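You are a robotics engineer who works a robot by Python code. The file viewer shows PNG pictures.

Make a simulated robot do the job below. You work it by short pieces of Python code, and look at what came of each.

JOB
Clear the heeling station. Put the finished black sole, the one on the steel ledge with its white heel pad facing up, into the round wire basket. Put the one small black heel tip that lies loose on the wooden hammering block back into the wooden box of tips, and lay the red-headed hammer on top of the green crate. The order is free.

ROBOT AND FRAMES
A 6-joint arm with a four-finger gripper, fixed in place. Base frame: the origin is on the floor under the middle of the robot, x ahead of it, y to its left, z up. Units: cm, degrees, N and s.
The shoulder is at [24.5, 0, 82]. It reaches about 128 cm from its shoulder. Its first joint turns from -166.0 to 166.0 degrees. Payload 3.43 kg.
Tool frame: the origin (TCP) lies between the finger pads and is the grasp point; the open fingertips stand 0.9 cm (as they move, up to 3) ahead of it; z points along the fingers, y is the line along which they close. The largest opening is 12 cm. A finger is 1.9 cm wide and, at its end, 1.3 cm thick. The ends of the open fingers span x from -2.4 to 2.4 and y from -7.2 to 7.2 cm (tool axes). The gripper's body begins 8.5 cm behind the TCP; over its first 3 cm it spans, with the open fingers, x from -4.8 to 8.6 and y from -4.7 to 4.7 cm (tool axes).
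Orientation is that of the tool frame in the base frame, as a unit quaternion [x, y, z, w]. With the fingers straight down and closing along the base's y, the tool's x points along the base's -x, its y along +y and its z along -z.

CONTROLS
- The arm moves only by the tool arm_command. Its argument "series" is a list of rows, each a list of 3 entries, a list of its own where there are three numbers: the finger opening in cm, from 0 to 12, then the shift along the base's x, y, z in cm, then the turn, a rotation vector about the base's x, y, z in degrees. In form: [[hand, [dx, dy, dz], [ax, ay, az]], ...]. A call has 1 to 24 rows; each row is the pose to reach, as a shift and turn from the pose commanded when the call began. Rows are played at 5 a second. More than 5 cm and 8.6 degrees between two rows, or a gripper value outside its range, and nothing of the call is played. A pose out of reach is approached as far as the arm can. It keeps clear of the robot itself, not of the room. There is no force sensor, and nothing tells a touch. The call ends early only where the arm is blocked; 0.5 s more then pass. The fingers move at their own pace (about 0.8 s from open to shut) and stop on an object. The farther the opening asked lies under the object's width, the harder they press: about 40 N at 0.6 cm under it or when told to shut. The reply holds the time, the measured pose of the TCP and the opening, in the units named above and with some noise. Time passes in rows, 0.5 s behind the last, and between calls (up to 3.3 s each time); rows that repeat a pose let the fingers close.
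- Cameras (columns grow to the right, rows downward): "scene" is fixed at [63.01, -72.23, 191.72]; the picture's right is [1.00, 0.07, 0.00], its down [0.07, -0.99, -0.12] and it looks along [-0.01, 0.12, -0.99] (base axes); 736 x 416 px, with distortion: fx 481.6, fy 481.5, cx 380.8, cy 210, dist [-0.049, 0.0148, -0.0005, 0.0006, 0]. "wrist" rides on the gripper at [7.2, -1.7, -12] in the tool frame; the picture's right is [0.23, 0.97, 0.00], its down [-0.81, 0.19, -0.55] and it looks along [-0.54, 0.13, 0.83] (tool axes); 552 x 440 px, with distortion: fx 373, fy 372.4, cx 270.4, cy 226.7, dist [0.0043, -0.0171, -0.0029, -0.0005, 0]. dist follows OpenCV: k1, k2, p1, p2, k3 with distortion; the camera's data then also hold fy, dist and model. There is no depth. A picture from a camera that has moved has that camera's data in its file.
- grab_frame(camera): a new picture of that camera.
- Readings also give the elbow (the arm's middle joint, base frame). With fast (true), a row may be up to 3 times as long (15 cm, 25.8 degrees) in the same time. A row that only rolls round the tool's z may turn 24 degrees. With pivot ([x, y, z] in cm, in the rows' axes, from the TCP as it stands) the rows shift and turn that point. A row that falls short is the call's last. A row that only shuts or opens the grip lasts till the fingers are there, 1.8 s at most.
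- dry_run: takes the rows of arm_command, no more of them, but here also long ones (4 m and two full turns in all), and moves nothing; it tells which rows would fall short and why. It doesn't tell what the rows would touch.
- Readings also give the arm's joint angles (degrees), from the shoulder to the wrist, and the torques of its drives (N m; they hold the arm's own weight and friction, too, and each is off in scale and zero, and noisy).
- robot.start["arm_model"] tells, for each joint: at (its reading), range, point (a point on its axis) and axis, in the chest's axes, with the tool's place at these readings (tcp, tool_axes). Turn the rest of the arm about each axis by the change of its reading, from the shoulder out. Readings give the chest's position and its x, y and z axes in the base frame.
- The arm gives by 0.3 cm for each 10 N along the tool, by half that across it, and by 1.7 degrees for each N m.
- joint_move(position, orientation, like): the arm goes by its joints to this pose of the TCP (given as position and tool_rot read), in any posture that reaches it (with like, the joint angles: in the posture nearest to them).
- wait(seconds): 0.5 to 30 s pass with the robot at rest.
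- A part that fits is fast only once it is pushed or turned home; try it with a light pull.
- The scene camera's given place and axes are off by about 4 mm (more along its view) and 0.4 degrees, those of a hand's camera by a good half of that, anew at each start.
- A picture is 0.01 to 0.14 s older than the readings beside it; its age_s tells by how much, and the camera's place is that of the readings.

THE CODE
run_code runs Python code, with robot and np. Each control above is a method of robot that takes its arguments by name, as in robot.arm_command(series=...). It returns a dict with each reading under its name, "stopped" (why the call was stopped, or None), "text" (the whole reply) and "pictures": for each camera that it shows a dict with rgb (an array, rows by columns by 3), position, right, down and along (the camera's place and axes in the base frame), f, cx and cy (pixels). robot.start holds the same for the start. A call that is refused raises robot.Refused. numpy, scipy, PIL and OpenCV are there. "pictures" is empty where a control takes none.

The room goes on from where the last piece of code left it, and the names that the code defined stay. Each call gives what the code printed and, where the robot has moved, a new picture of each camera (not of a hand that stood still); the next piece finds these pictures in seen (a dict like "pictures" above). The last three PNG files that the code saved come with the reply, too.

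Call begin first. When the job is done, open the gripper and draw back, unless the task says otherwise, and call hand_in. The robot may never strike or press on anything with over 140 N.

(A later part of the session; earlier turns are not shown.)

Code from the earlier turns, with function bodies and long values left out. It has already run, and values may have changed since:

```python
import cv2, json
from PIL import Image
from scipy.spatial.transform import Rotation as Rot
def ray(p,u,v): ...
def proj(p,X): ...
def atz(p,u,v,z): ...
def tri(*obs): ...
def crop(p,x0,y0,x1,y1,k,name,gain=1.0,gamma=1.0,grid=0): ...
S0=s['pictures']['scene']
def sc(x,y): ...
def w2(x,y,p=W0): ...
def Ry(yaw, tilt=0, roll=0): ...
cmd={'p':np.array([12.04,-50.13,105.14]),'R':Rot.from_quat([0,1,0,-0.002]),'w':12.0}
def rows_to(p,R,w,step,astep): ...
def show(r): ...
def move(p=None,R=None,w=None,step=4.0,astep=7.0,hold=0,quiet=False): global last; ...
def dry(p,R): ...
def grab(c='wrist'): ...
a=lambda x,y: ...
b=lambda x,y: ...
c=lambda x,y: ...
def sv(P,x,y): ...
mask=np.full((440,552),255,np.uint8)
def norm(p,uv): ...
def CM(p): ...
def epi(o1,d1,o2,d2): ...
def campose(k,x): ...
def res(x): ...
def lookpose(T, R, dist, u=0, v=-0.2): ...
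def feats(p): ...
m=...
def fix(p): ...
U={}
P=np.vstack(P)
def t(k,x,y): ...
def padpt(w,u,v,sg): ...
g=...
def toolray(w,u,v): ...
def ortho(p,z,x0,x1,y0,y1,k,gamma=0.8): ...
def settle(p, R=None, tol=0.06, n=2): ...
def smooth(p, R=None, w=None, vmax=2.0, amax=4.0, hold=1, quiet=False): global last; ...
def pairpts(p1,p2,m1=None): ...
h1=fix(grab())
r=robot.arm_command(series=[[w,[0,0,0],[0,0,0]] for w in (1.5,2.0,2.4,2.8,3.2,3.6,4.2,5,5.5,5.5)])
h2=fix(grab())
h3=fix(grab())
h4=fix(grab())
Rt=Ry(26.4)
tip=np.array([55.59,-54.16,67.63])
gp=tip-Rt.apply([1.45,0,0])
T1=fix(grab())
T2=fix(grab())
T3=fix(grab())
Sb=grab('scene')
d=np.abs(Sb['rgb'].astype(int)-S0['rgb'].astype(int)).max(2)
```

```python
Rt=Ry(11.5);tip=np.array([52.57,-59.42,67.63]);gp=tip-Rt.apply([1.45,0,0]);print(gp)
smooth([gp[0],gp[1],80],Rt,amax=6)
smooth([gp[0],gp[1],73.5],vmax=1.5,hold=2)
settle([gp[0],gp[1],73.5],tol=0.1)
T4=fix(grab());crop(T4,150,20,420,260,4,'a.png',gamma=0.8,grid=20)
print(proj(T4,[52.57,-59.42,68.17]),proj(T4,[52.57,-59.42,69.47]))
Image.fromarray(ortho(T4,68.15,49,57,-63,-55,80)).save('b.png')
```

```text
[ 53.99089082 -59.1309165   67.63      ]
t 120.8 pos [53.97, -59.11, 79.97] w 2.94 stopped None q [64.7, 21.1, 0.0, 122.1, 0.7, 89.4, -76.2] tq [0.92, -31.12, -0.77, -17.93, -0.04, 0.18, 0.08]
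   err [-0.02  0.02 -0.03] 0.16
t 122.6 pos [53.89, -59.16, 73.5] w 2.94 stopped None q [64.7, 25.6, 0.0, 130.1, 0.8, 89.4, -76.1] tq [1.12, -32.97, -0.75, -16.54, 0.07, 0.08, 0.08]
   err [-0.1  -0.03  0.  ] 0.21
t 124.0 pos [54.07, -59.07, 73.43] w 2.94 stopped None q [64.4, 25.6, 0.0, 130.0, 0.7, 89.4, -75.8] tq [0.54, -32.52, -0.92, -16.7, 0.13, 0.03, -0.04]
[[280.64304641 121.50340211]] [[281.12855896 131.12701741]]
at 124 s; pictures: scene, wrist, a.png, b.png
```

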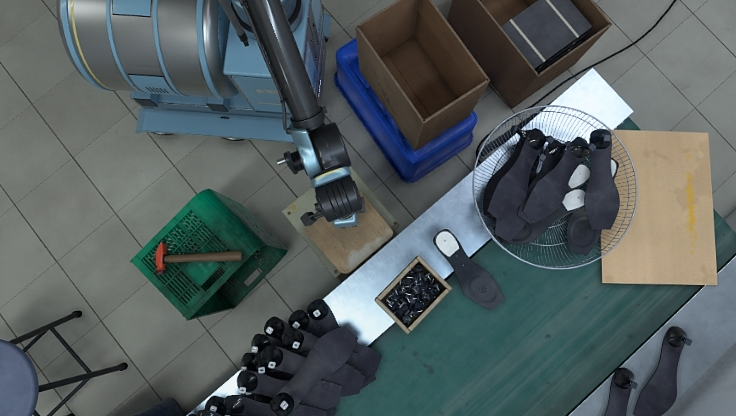

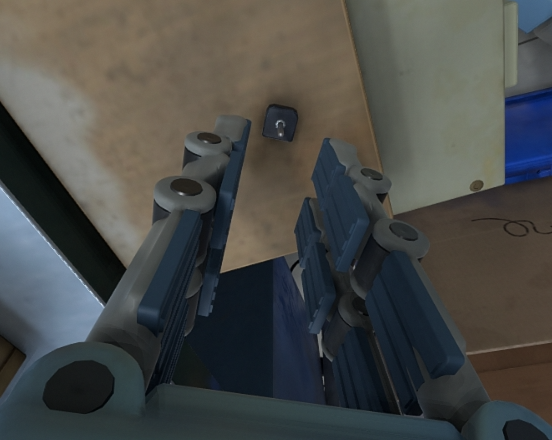

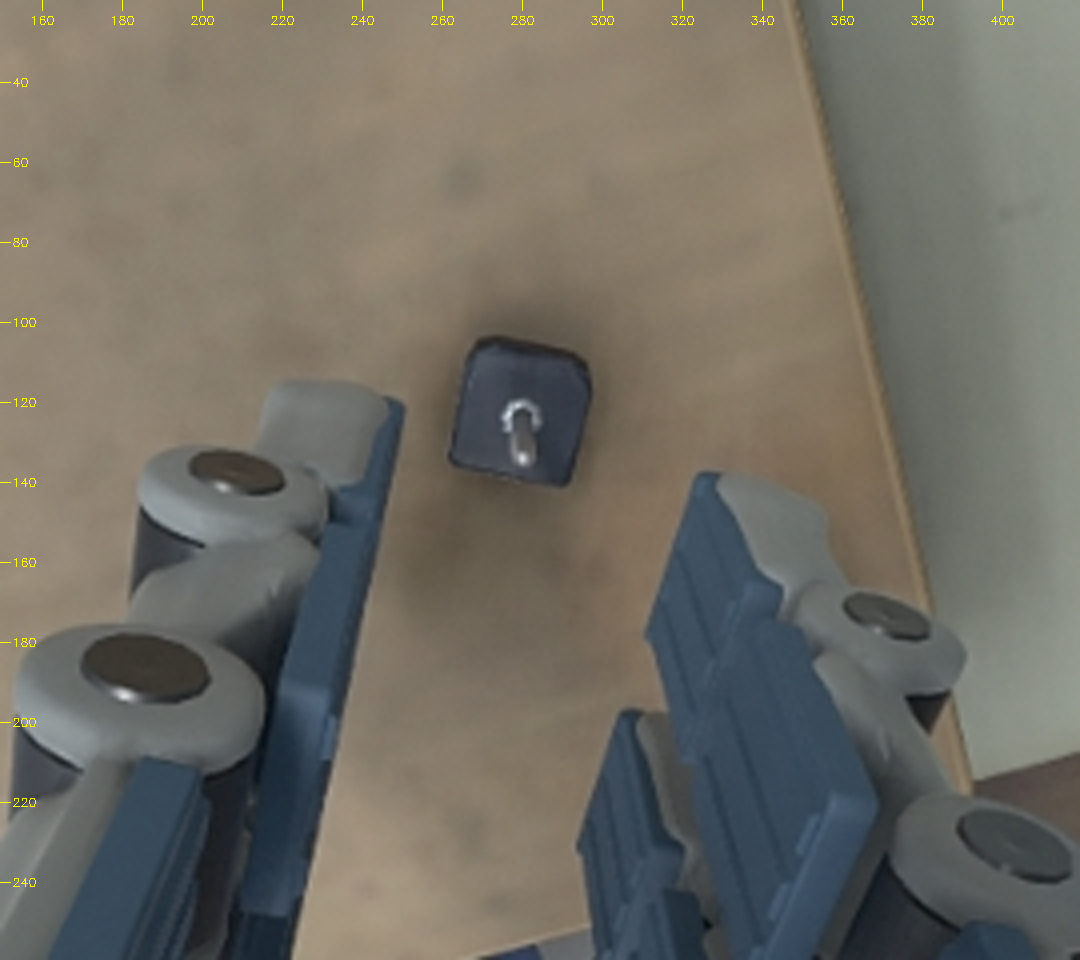

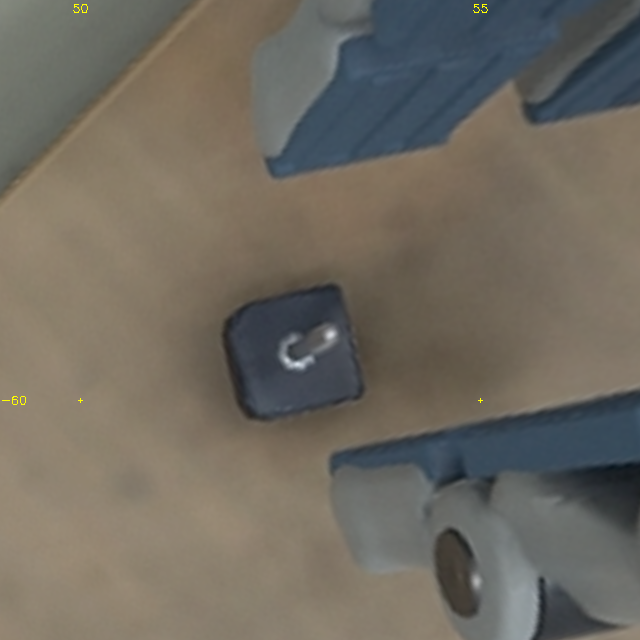

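```python
gp=np.array([52.68,-59.41,0])-Rt.apply([1.45,0,0])
smooth([gp[0],gp[1],71.2],w=2.4,vmax=0.6,hold=2)
for z in (70.9,70.75,70.6,70.5):
    move([gp[0],gp[1],z],hold=2)
T5=fix(grab());crop(T5,200,80,380,260,6,'a.png',gamma=0.7,grid=20)
```

```text
t 125.9 pos [53.88, -59.05, 71.24] w 2.38 stopped None q [64.5, 27.5, 0.0, 132.8, 0.7, 89.4, -76.0] tq [0.31, -32.98, -0.84, -15.96, -0.06, 0.05, -0.11]
   err [-0.22  0.07  0.04] 0.21
t 126.6 pos [54.02, -59.05, 70.88] w 2.38 stopped None q [64.5, 27.7, 0.0, 133.1, 0.7, 89.4, -76.0] tq [0.89, -33.08, -0.95, -16.23, 0.02, 0.12, 0.03]
   err [-0.08  0.07 -0.02] 0.21
t 127.3 pos [53.94, -59.2, 70.83] w 2.38 stopped None q [64.5, 27.8, 0.0, 133.2, 0.7, 89.4, -76.0] tq [0.21, -32.92, -0.43, -15.98, -0.07, 0.02, -0.02]
   err [-0.16 -0.08  0.08] 0.21
t 128.0 pos [54.0, -59.11, 70.52] w 2.38 stopped None q [64.5, 27.9, 0.0, 133.4, 0.7, 89.4, -75.9] tq [0.91, -33.91, -0.89, -15.96, 0.03, 0.04, -0.01]
   err [-0.1   0.01 -0.08] 0.21
t 128.7 pos [53.94, -59.09, 70.54] w 2.38 stopped None q [64.6, 28.0, 0.0, 133.6, 0.7, 89.5, -76.0] tq [1.42, -32.69, -0.69, -15.8, -0.24, 0.02, 0.11]
   err [-0.16  0.03  0.04] 0.21
at 129 s; pictures: scene, wrist, a.png
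```

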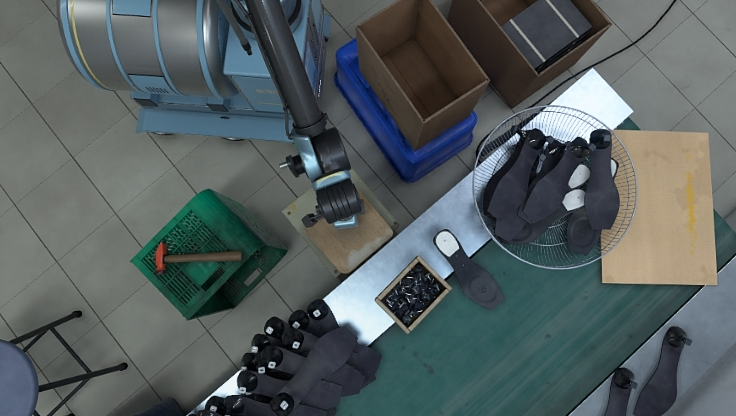

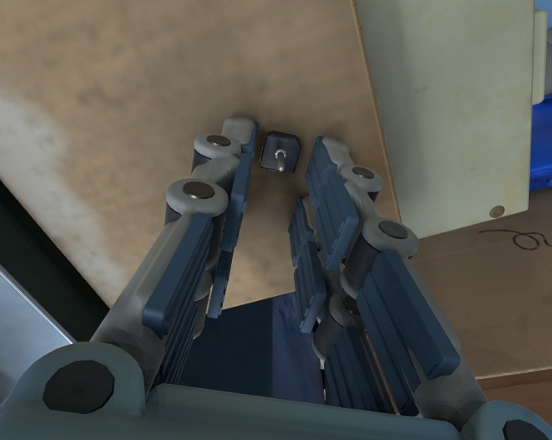

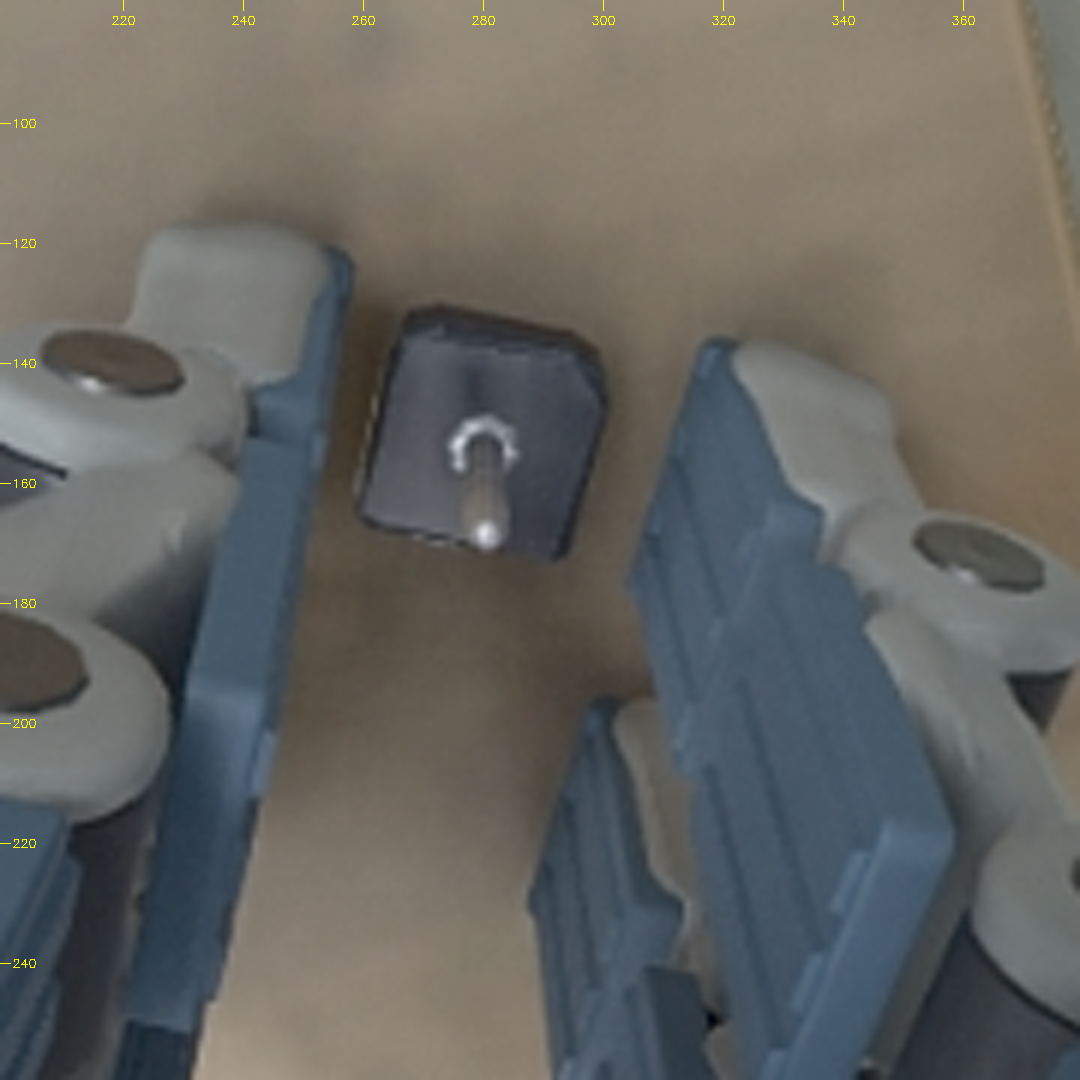

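```python
r=robot.arm_command(series=[[w,[0,0,0],[0,0,0]] for w in (2.0,1.65,1.3,0.95,0.95,0.95)]);cmd['w']=0.95;last=r;show(r)
T6=fix(grab())
smooth(cmd['p']+[0,0,3],vmax=0.7,hold=2)
T7=fix(grab())
Image.fromarray(np.hstack([cv2.resize((255*(h['rgb'][90:230,210:350]/255)**0.7).astype(np.uint8),None,fx=5,fy=5,interpolation=cv2.INTER_CUBIC) for h in (T6,T7)])).save('a.png')
```

```text
t 130.5 pos [53.94, -59.09, 70.58] w 1.49 stopped None q [64.6, 28.0, 0.0, 133.6, 0.7, 89.5, -76.0] tq [0.33, -33.92, -0.87, -15.63, 0.02, 0.05, 0.07]
t 132.4 pos [53.98, -59.08, 73.39] w 1.49 stopped None q [64.5, 25.7, 0.0, 130.1, 0.7, 89.5, -75.9] tq [1.19, -32.39, -0.57, -16.47, 0.14, 0.12, 0.01]
   err [-0.12  0.04 -0.11] 0.21
at 132 s; pictures: scene, wrist, a.png
```

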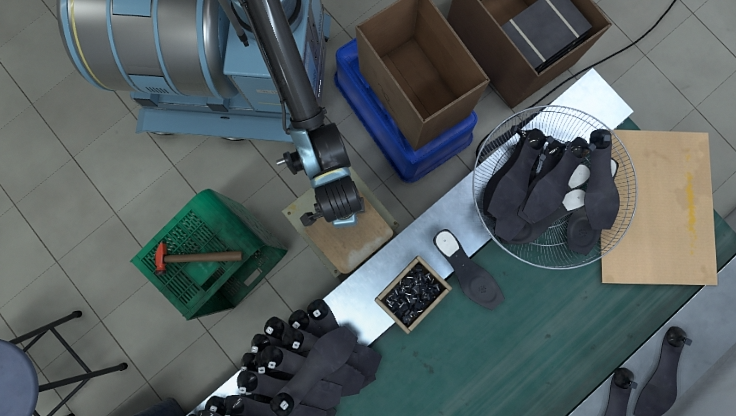

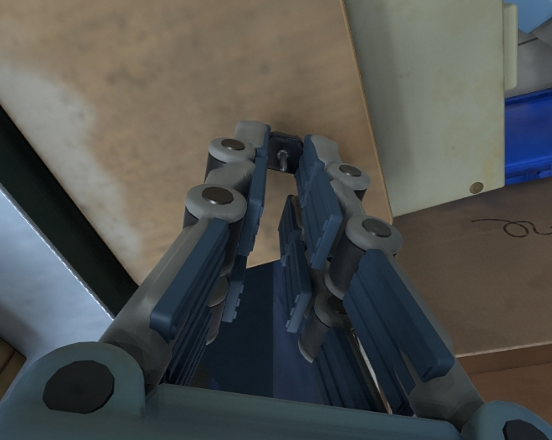

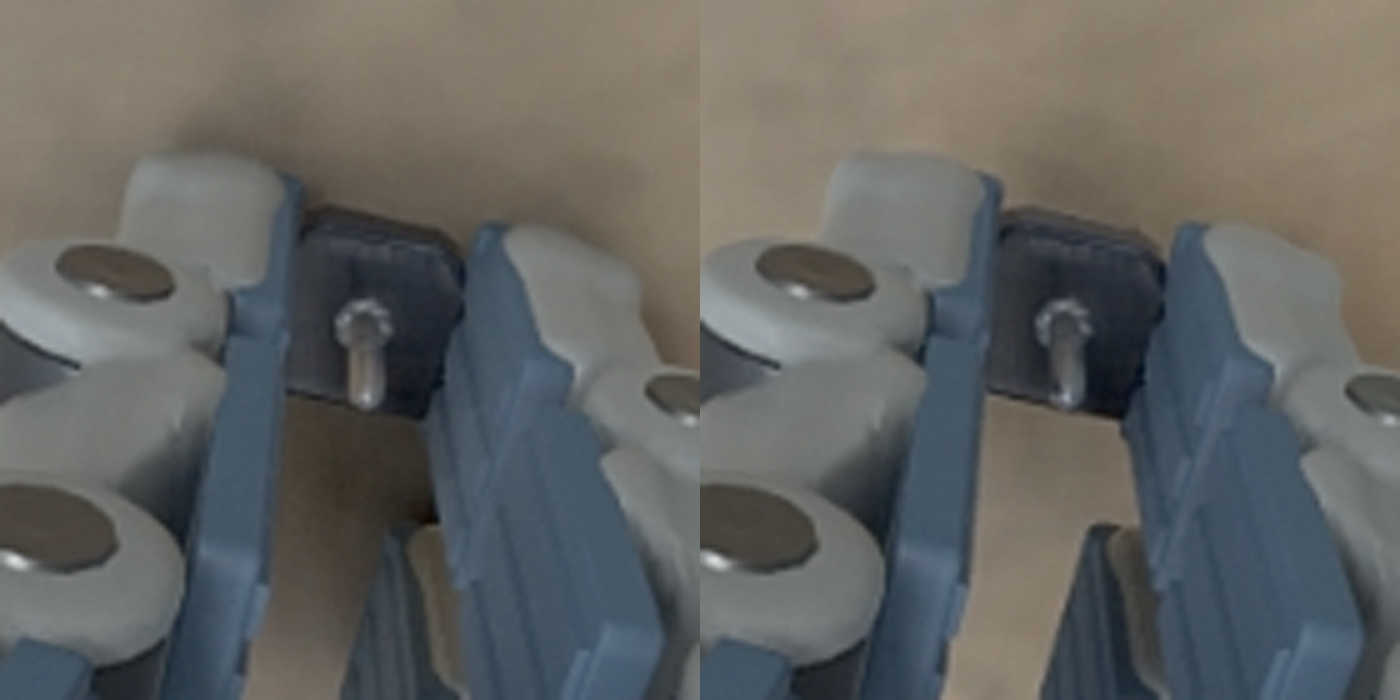

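```python
a=lambda x,y:w2(x,y,U['1']); b=lambda x,y:w2(x,y,U['2']); c=lambda x,y:w2(x,y,U['3'])
cc=lambda x,y:(U['c'],x-1104,y)
print('box rim',tri(a(339,518),b(503,316),cc(1385,315)),tri(a(229,589),b(364,416),cc(1370,381)),tri(b(315,87),cc(1227,298)))
print('box foot',tri(a(358,468),b(507,277),cc(1383,274)))
print('pad nail',tri(a(388,592),b(546,420),cc(1448,337)),'flower',tri(a(260,607),b(372,467),c(231,134),cc(1404,370)))
print('nails',tri(b(486,436),c(338,44)),tri(b(453,441),c(308,69)))
q=P[(np.hypot(P[:,0]-71,P[:,1]+77.5)<6)&(abs(P[:,2]-75)<5)];print('pile',len(q),np.percentile(q[:,2],[10,25,50,75,90,98]))
q=P[(abs((P[:,0]-66)*0.7-(P[:,1]+68)*0.7)<4)&(abs(P[:,2]-71)<3)&(P[:,0]>60)&(P[:,0]<85)];print('ledge',len(q),np.percentile(q[:,2],[10,25,50,75,90]))
Image.fromarray(np.hstack([ortho(U['2'],76.9,58,98,-90,-56,18),ortho(U['c'],76.9,58,98,-90,-56,18)])).save('a.png')
```

```text
box rim (array([ 72.21, -68.01,  76.37]), [0.11, 0.11, 0.18]) (array([ 80.92, -75.25,  76.15]), [0.23, 0.13, 0.18]) (array([ 62.55, -79.25,  76.51]), [0.02, 0.02])
box foot (array([ 72.07, -68.01,  70.46]), [0.05, 0.11, 0.15])
pad nail (array([ 78.18, -64.02,  76.58]), [0.06, 0.02, 0.06]) flower (array([ 89.29, -74.95,  69.79]), [0.06, 0.03, 0.04, 0.08])
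nails (array([ 81.6 , -67.34,  74.4 ]), [0.01, 0.01]) (array([ 83.61, -69.39,  72.7 ]), [0.01, 0.01])
pile 50 [72.17120513 72.89639511 74.43149453 75.2033632  75.52402193 75.87193913]
ledge 5 [69.07291573 69.13234771 69.47207112 70.06326003 70.16588094]
at 132 s; pictures: a.png
```

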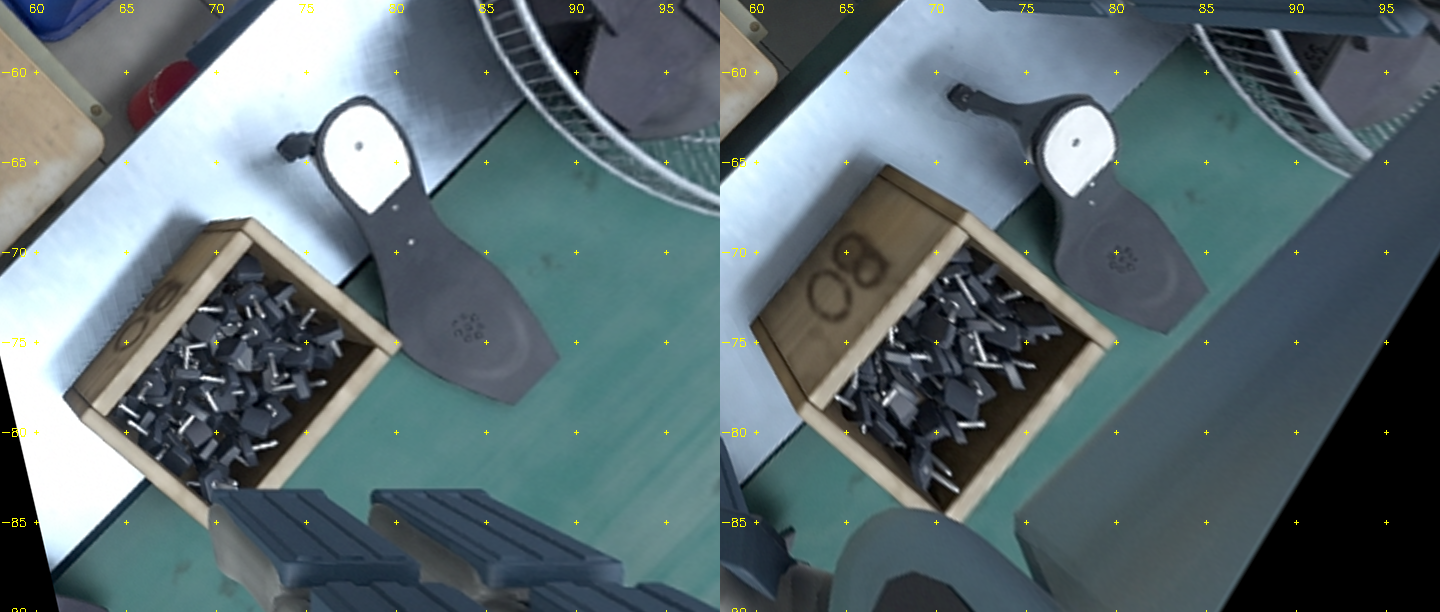

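```python
smooth([54,-59.1,84],vmax=2.5)
smooth([66,-72,86],Ry(-20),vmax=2.5,amax=5,hold=2);B0=fix(grab())
smooth([70,-82,86],Ry(20),vmax=2.5,amax=5,hold=2);B1=fix(grab())
Rb=Ry(49.5);gp=np.array([71.7,-77.3,0])-Rb.apply([1.45,0,0])
smooth([gp[0],gp[1],83],Rb,vmax=2.5,amax=5,hold=2);B2=fix(grab())
Image.fromarray(np.hstack([B0['rgb'],B1['rgb'],B2['rgb']])).save('a.png')
Q=np.vstack([pairpts(x,y) for x,y in ((B0,B1),(B1,B2),(B0,B2),(B0,U['2']),(B1,U['2']),(B2,U['2']))])
q=Q[(np.hypot(Q[:,0]-71.7,Q[:,1]+77.3)<4.5)&(abs(Q[:,2]-74)<4)];print(len(q),np.percentile(q[:,2],[10,25,50,75,90,98]))
crop(B2,100,0,460,300,3,'b.png',gamma=0.7)
```

```text
t 134.2 pos [53.81, -59.11, 83.96] w 1.49 stopped None q [64.8, 18.7, 0.0, 117.2, 0.8, 89.5, -76.2] tq [-0.4, -30.01, -0.91, -19.15, -0.05, 0.24, 0.04]
   err [-0.19 -0.01 -0.04] 0.21
t 137.1 pos [65.85, -72.18, 86.04] w 1.49 stopped None q [61.0, 36.3, 0.0, 104.4, 0.6, 89.5, -41.0] tq [0.48, -42.86, -1.55, -20.14, -0.09, -0.01, 0.0]
   err [-0.15 -0.18  0.04] 0.22
t 140.2 pos [69.84, -82.02, 85.73] w 1.49 stopped None q [61.9, 51.2, 0.0, 92.8, 1.0, 89.5, -81.9] tq [1.19, -50.61, -0.76, -21.22, 0.08, 0.04, 0.1]
   err [-0.16 -0.02 -0.27] 0.36
t 142.7 pos [72.44, -76.19, 82.78] w 1.49 stopped None q [58.6, 46.1, 0.0, 100.9, 0.7, 89.6, -108.1] tq [0.29, -46.92, -1.16, -21.04, -0.09, 0.08, 0.08]
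   err [-0.2   0.01 -0.22] 0.13
14 [74.51553754 74.7790801  75.40538251 76.28135793 76.36476375 76.43968457]
at 143 s; pictures: scene, wrist, a.png, b.png
```

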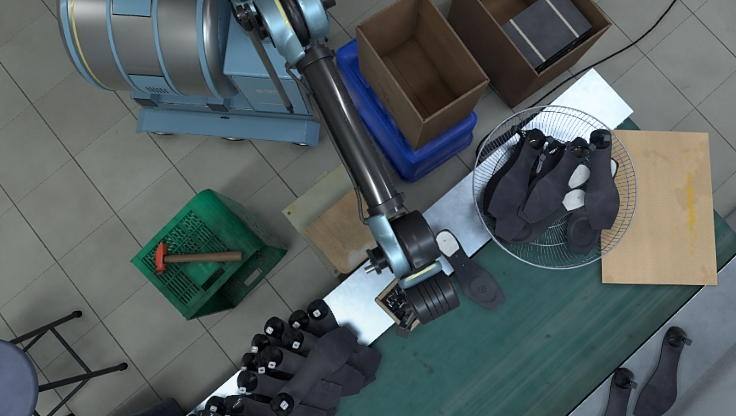

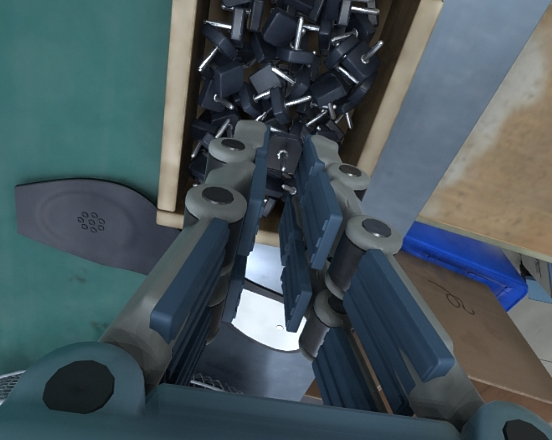

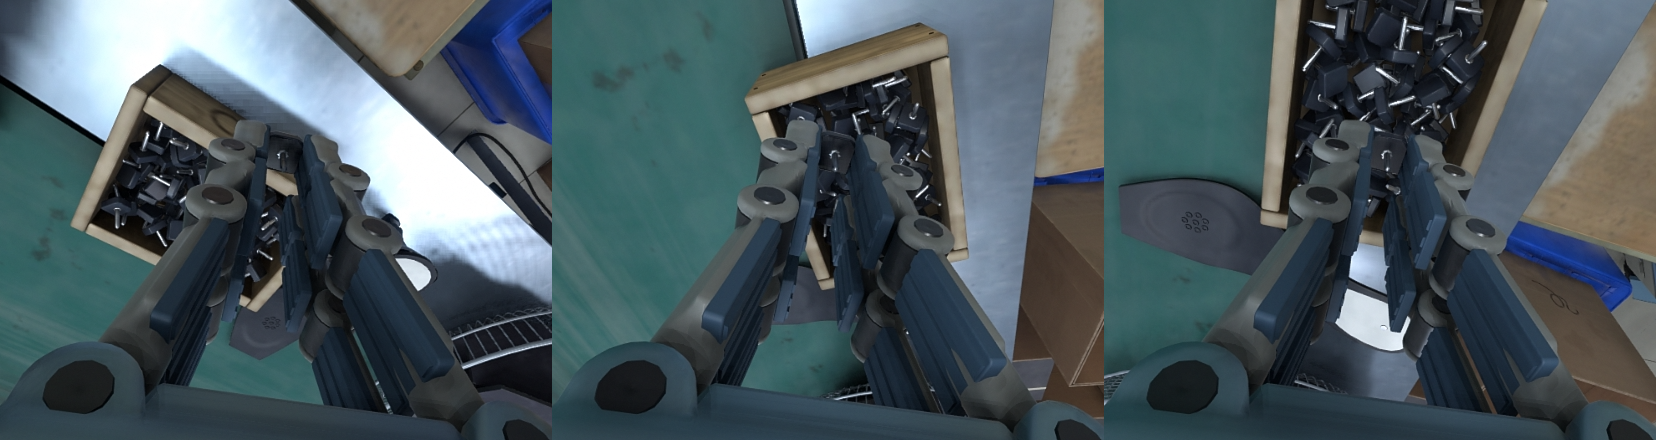

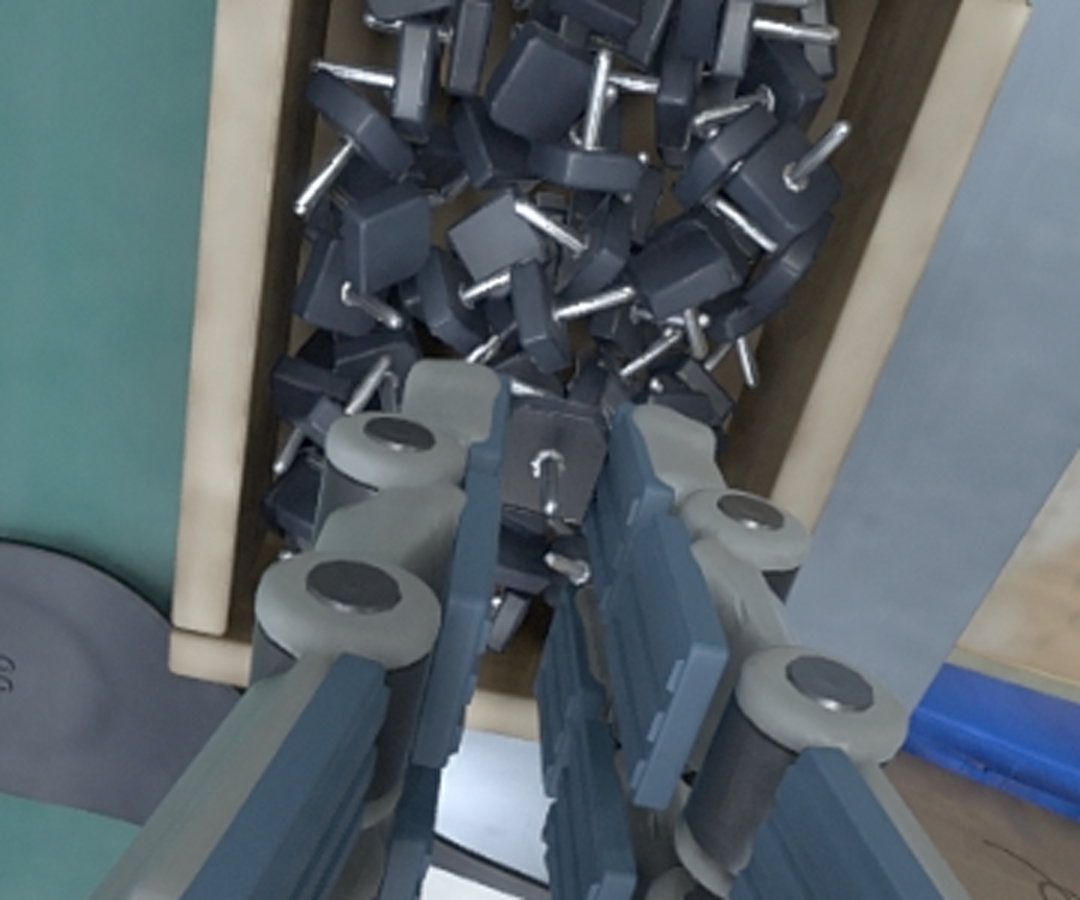

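```python
ex=np.array([np.cos(np.radians(49.5)),np.sin(np.radians(49.5)),0]);ey=np.array([-ex[1],ex[0],0]);bc=np.array([71.7,-77.3,0])
Bs=[]
for da,db in ((-3,0),(-3,2.5),(-5.5,1),(-2,-2.5),(1.5,-2),(1.5,1.5)):
    smooth(bc+ex*da+ey*db+[0,0,85],vmax=2,hold=2,quiet=True);Bs.append(fix(grab()))
mask0=mask.copy()
mask=np.full((440,552),255,np.uint8);cv2.fillPoly(mask,[np.array([(225,115),(345,128),(410,220),(480,400),(552,400),(552,440),(0,440),(0,380),(80,335),(180,190)])],0)
Bs.append(B2);Q=np.vstack([pairpts(Bs[i],Bs[j]) for i in range(len(Bs)) for j in range(i)]);mask=mask0
L=np.c_[(Q-bc)@ex,(Q-bc)@ey,Q[:,2]];L=L[(L[:,2]>69)&(L[:,2]<78)]
print('rows: across -5..5, columns: along -7..7; 80th pct height')
for y in range(5,-6,-1):
    print(y,' '.join(('%5.1f'%np.percentile(L[m,2],80) if (m:=(abs(L[:,0]-x)<.6)&(abs(L[:,1]-y)<.6)).sum()>2 else '    -') for x in range(-7,8)))
crop(Bs[0],100,0,460,300,3,'b.png',gamma=0.7)
```

```text
rows: across -5..5, columns: along -7..7; 80th pct height
5  76.9  76.4     -     -     -     -     -     -     -     -     -     -     -     -     -
4     -  73.9  74.9  75.4  74.6     -  73.8     -     -     -     -     -     -     -     -
3     -  74.0  74.2  74.8  74.8  75.1     -     -  73.7     -     -     -     -     -     -
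2     -     -  73.7  74.5     -  74.9     -     -     -     -     -     -     -     -     -
1     -     -  74.5  74.6     -     -  74.8     -     -     -     -     -     -     -     -
0     -  74.9  74.7  74.6  74.9     -     -     -     -     -     -     -     -     -     -
-1     -     -  73.4  74.4     -  73.9     -  74.0     -     -     -     -     -     -     -
-2     -     -     -  74.0  73.6     -     -  74.5     -     -     -     -     -     -     -
-3     -  76.6     -  75.5  75.8  75.5  75.6  75.2  74.6     -     -     -     -     -     -
-4     -  76.9     -     -  75.2  75.6  75.6  75.0     -     -  75.1     -     -     -     -
-5  77.2  77.2     -     -     -     -     -     -     -     -     -     -     -     -  76.1
at 150 s; pictures: scene, wrist, b.png
```

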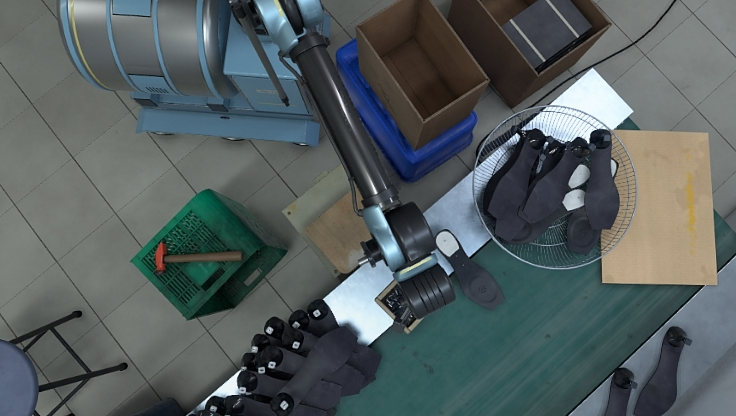

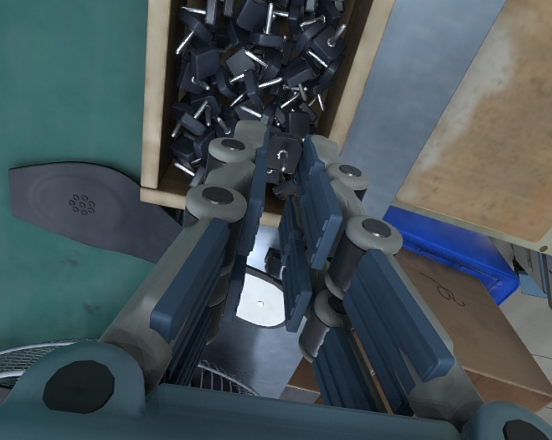

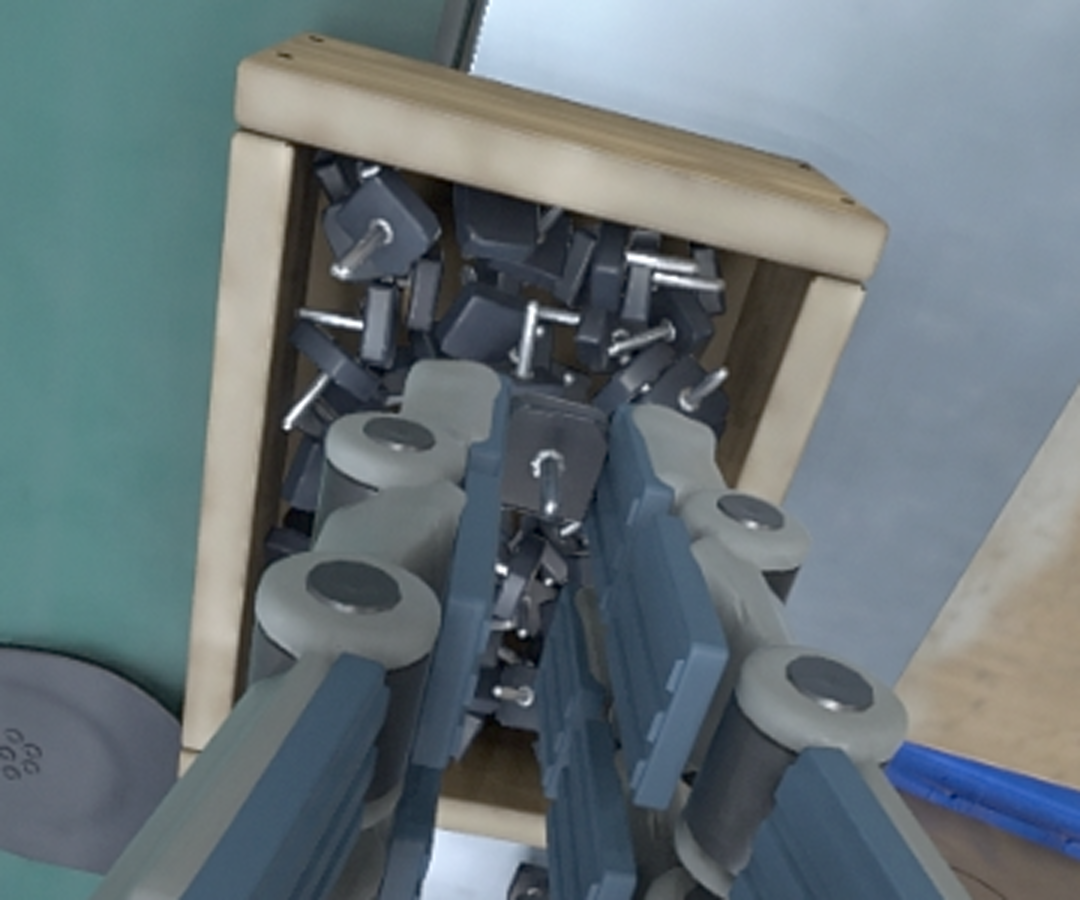

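```python
gp=bc+ex*(-0.5+1.45)+ey*0.3
smooth(gp+[0,0,81],vmax=1.5,hold=1)
smooth(gp+[0,0,78.6],vmax=0.7,hold=2);b1=fix(grab())
r=robot.arm_command(series=[[w,[0,0,0],[0,0,0]] for w in (1.4,1.8,2.2,2.6,2.6,2.6,2.6)]);cmd['w']=2.6;last=r;show(r);b2=fix(grab())
smooth(gp+[0,0,83],vmax=1.2,hold=1)
move(bc+ex*1.5+ey*1.5+[0,0,85],w=12,step=1,hold=4);b3=fix(grab())
Image.fromarray(np.hstack([cv2.resize((255*(h['rgb'][0:300,140:420]/255)**0.7).astype(np.uint8),None,fx=2,fy=2,interpolation=cv2.INTER_CUBIC) for h in (b1,b2,b3)])).save('a.png')
Image.fromarray(np.hstack([cv2.resize((255*(h['rgb'][0:240,130:400]/255)**0.7).astype(np.uint8),None,fx=3,fy=3,interpolation=cv2.INTER_CUBIC) for h in (Bs[5],b3)])).save('b.png')
```

```text
t 151.6 pos [71.99, -76.38, 80.82] w 1.49 stopped None q [58.9, 46.5, 0.0, 103.3, 0.7, 89.5, -108.4] tq [-0.12, -47.42, -0.9, -20.86, -0.05, -0.05, 0.15]
   err [-0.1   0.   -0.18] 0.13
t 153.3 pos [71.99, -76.36, 78.59] w 1.49 stopped None q [58.9, 47.3, 0.0, 105.7, 0.7, 89.6, -108.4] tq [0.58, -46.36, -0.78, -19.14, -0.02, -0.05, 0.02]
   err [-0.1   0.02 -0.01] 0.13
t 155.2 pos [72.08, -76.38, 78.38] w 2.58 stopped None q [58.9, 47.4, 0.0, 105.8, 0.7, 89.5, -108.4] tq [1.15, -47.88, -0.44, -20.02, 0.04, 0.02, 0.03]
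t 156.7 pos [72.09, -76.38, 82.82] w 2.58 stopped None q [58.9, 46.0, 0.0, 101.0, 0.7, 89.5, -108.4] tq [0.67, -47.91, -1.16, -20.76, 0.02, -0.01, 0.03]
   err [ 0.    0.   -0.18] 0.13
t 158.2 pos [71.51, -75.21, 84.89] w 11.99 stopped None q [58.9, 43.6, 0.0, 100.3, 1.0, 89.4, -108.4] tq [0.72, -45.84, -0.9, -20.34, -0.01, 0.01, -0.01]
   err [-0.02 -0.02 -0.11] 0.36
at 158 s; pictures: scene, wrist, a.png, b.png
```

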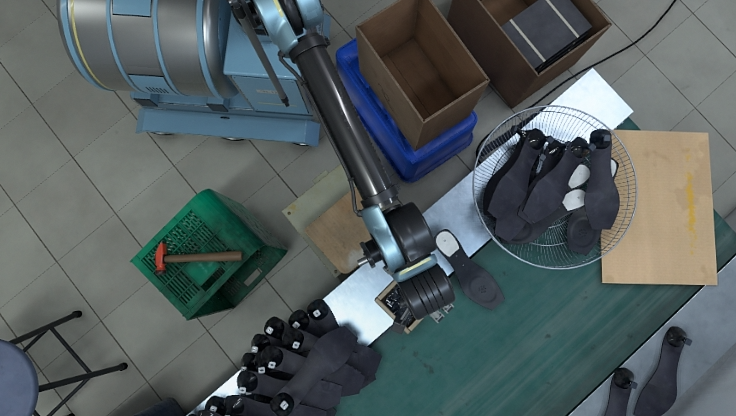

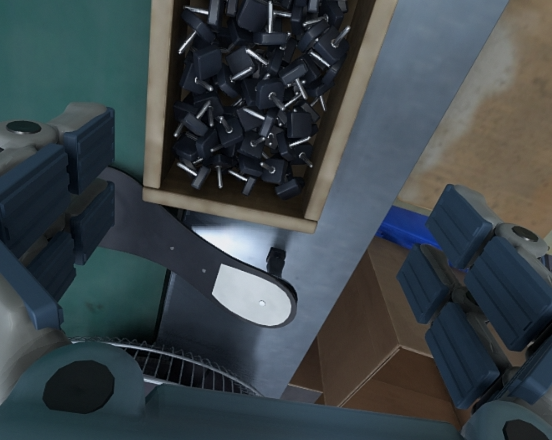

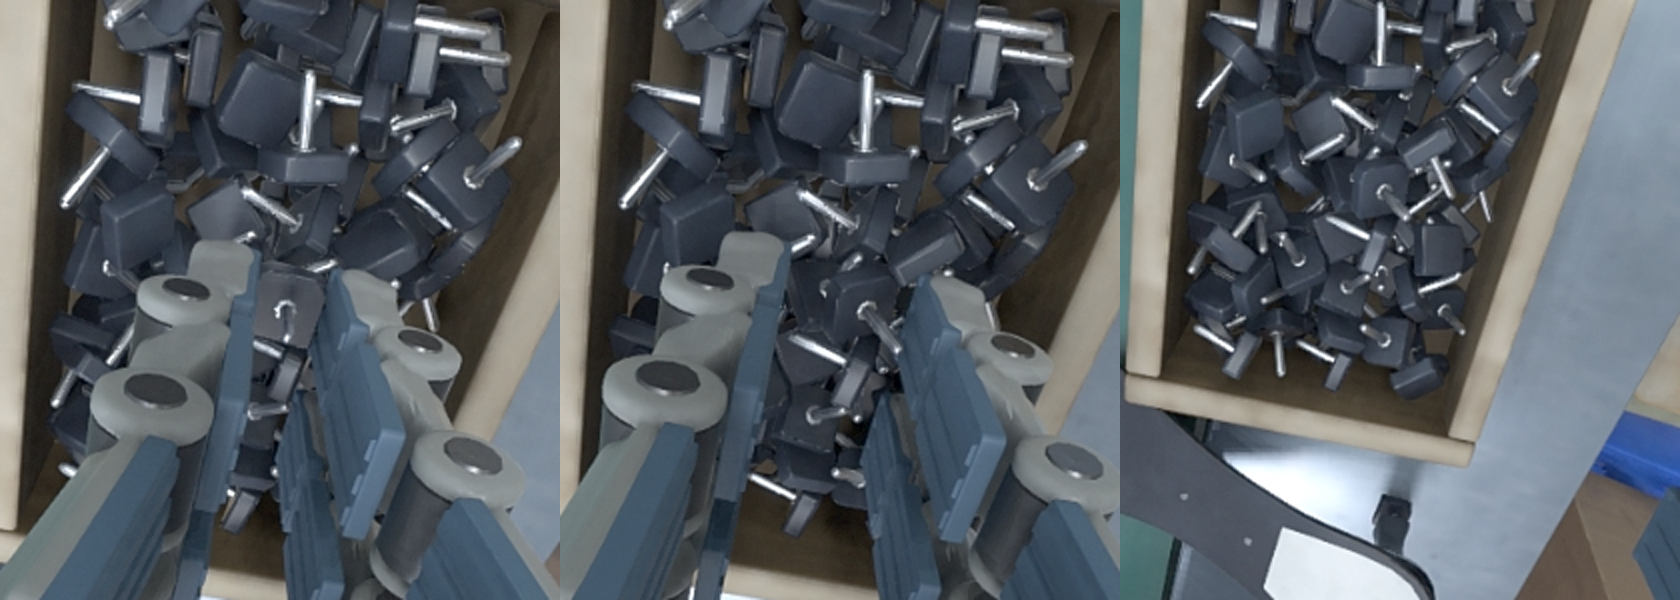

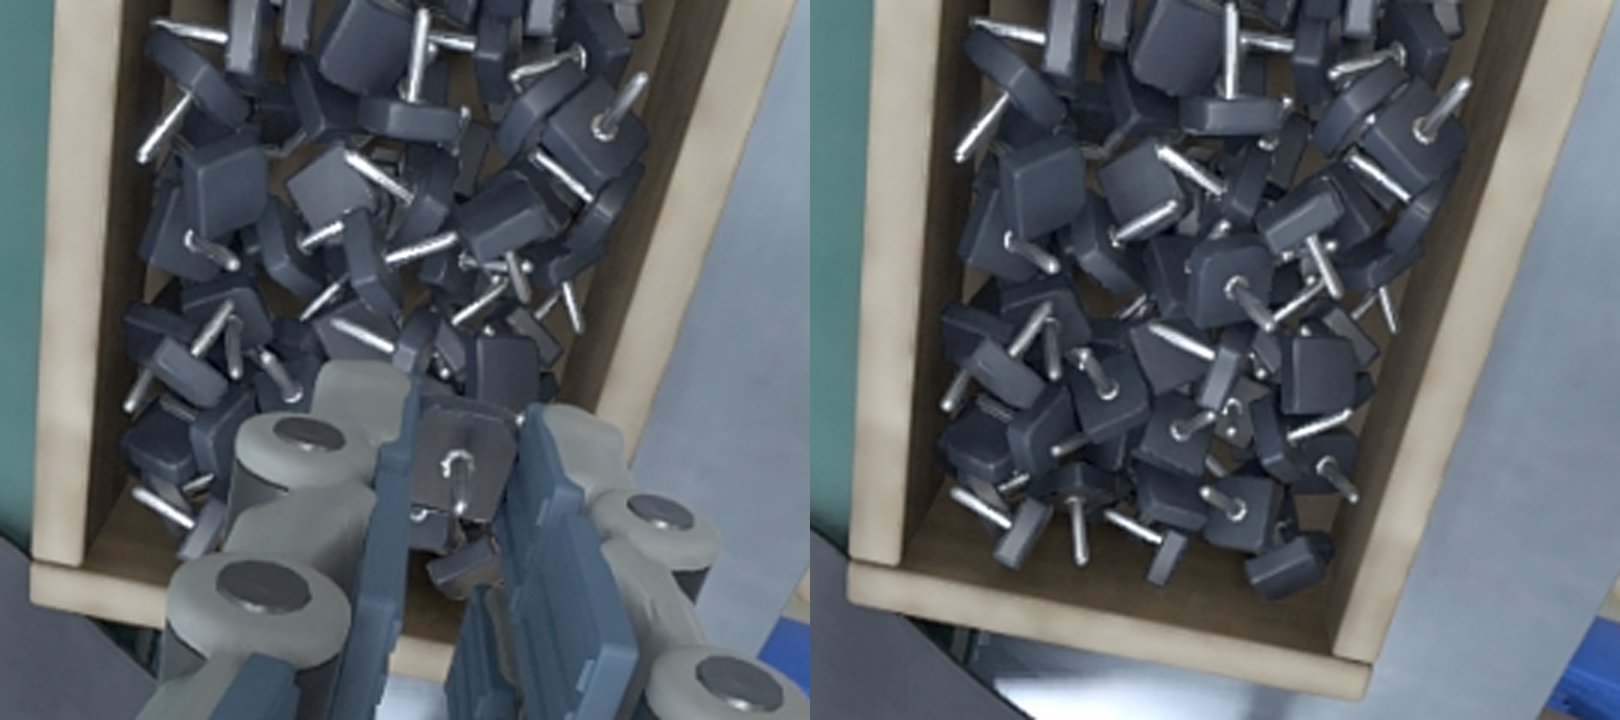

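```python
print('tip in box',tri((b2,290.7,156.2),(b3,271,95.3)))
K={}
smooth([76,-72,90],vmax=3,hold=2,quiet=True);K['a']=fix(grab())
smooth([84,-69,90],Ry(0),vmax=3,amax=7,hold=2,quiet=True);K['b']=fix(grab())
smooth([84,-70,90],Ry(-45),vmax=3,amax=7,hold=2,quiet=True);K['c']=fix(grab())
smooth([86,-66,92],Ry(-135),vmax=3,amax=8,hold=2,quiet=True);K['d']=fix(grab())
smooth([100,-45,105],Ry(-135),vmax=3.5,amax=8,hold=2,quiet=True);K['e']=fix(grab())
smooth([106,-40,105],Ry(-90),vmax=3.5,amax=8,hold=2,quiet=True);K['f']=fix(grab())
smooth([95,-45,105],Ry(-45),vmax=3.5,amax=8,hold=2,quiet=True);K['g']=fix(grab())
smooth([94,-52,105],Ry(0),vmax=3.5,amax=8,hold=2,quiet=True);K['h']=fix(grab())
smooth([98,-60,105],Ry(50),vmax=3.5,amax=8,hold=2);K['i']=fix(grab())
g=lambda k:(255*(K[k]['rgb']/255)**0.75).astype(np.uint8)
Image.fromarray(np.vstack([np.hstack([g('a'),g('b')]),np.hstack([g('c'),g('d')])])).save('a.png')
Image.fromarray(np.vstack([np.hstack([g('e'),g('f'),g('g')]),np.hstack([g('h'),g('i'),U['3']['rgb']])])).save('b.png')
```

```text
tip in box (array([ 70.76, -77.13,  75.97]), [0.06, 0.06])
!!! deviation [-1.85  3.19  0.02] 20.4 time: 181.4
position: [96.15, -56.81, 105.02]
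tool_rot: [-0.256, 0.967, 0.004, 0.0]
width: 11.99
joint angles: [39.1, 55.4, 0.0, 62.8, 0.7, 89.7, -68.7]
joint torques: [0.41, -50.75, -1.01, -19.46, 0.11, 0.0, 0.08]
elbow: [56.46, -26.16, 110.2]
out of reach, approached as far as the arm can: row 6 (row 6: the arm is stretched; short by 0.6 cm and 3.0 degrees)
joints allow a turn about the tool's z of: [240.0, -100.0]
chest position: [25.64, 0.13, 81.65]
chest axes: [[0.9999, 0.0, -0.0134], [0.0, 1.0, 0.0001], [0.0134, -0.0001, 0.9999]]
Traceback (most recent call last):
  File "code33", line 12, in <module>
    smooth([98,-60,105],Ry(50),vmax=3.5,amax=8,hold=2);K['i']=fix(grab())
    ~~~~~~^^^^^^^^^^^^^^^^^^^^^^^^^^^^^^^^^^^^^^^^^^^^
  File "code21", line 15, in smooth
    print('!!! deviation',err.round(2),round(ea,1),r['text']);raise RuntimeError('stopped')
                                                              ^^^^^^^^^^^^^^^^^^^^^^^^^^^^^
RuntimeError: stopped
at 181 s; pictures: scene, wrist
```

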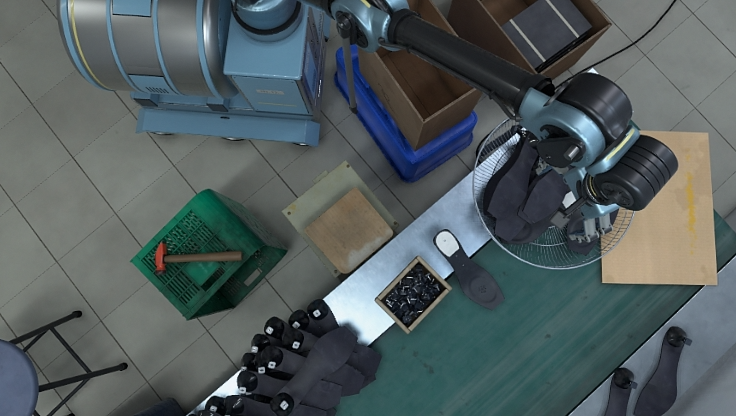

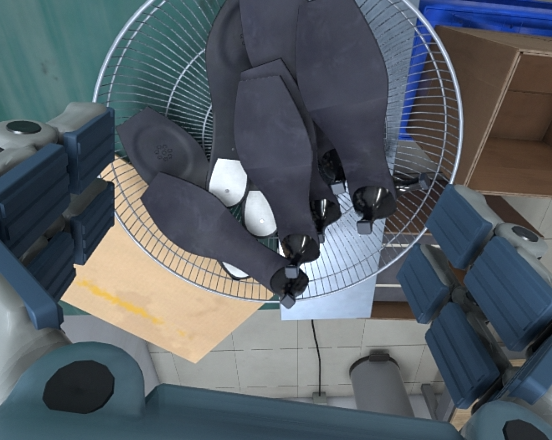

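```python
K['i']=fix(grab())
r=robot.wait(seconds=0.5);cmd['p']=np.array(r['position']);cmd['R']=Rot.from_quat(r['tool_rot'])
try: move([92,-55,103],Ry(20),hold=2)
except RuntimeError: pass
g=lambda k:(255*(K[k]['rgb']/255)**0.75).astype(np.uint8)
Image.fromarray(np.vstack([np.hstack([g('a'),g('b')]),np.hstack([g('c'),g('d')])])).save('a.png')
Image.fromarray(np.vstack([np.hstack([g('e'),g('f'),g('g')]),np.hstack([g('h'),g('i'),U['3']['rgb']])])).save('b.png')
```

```text
t 183.7 pos [92.09, -54.96, 102.86] w 11.99 stopped None q [39.9, 40.3, 0.0, 78.9, 0.3, 88.9, -60.2] tq [0.48, -44.61, -1.71, -20.58, 0.02, -0.1, -0.05]
   err [ 0.09  0.04 -0.14] 0.65
at 184 s; pictures: scene, wrist, a.png, b.png
```

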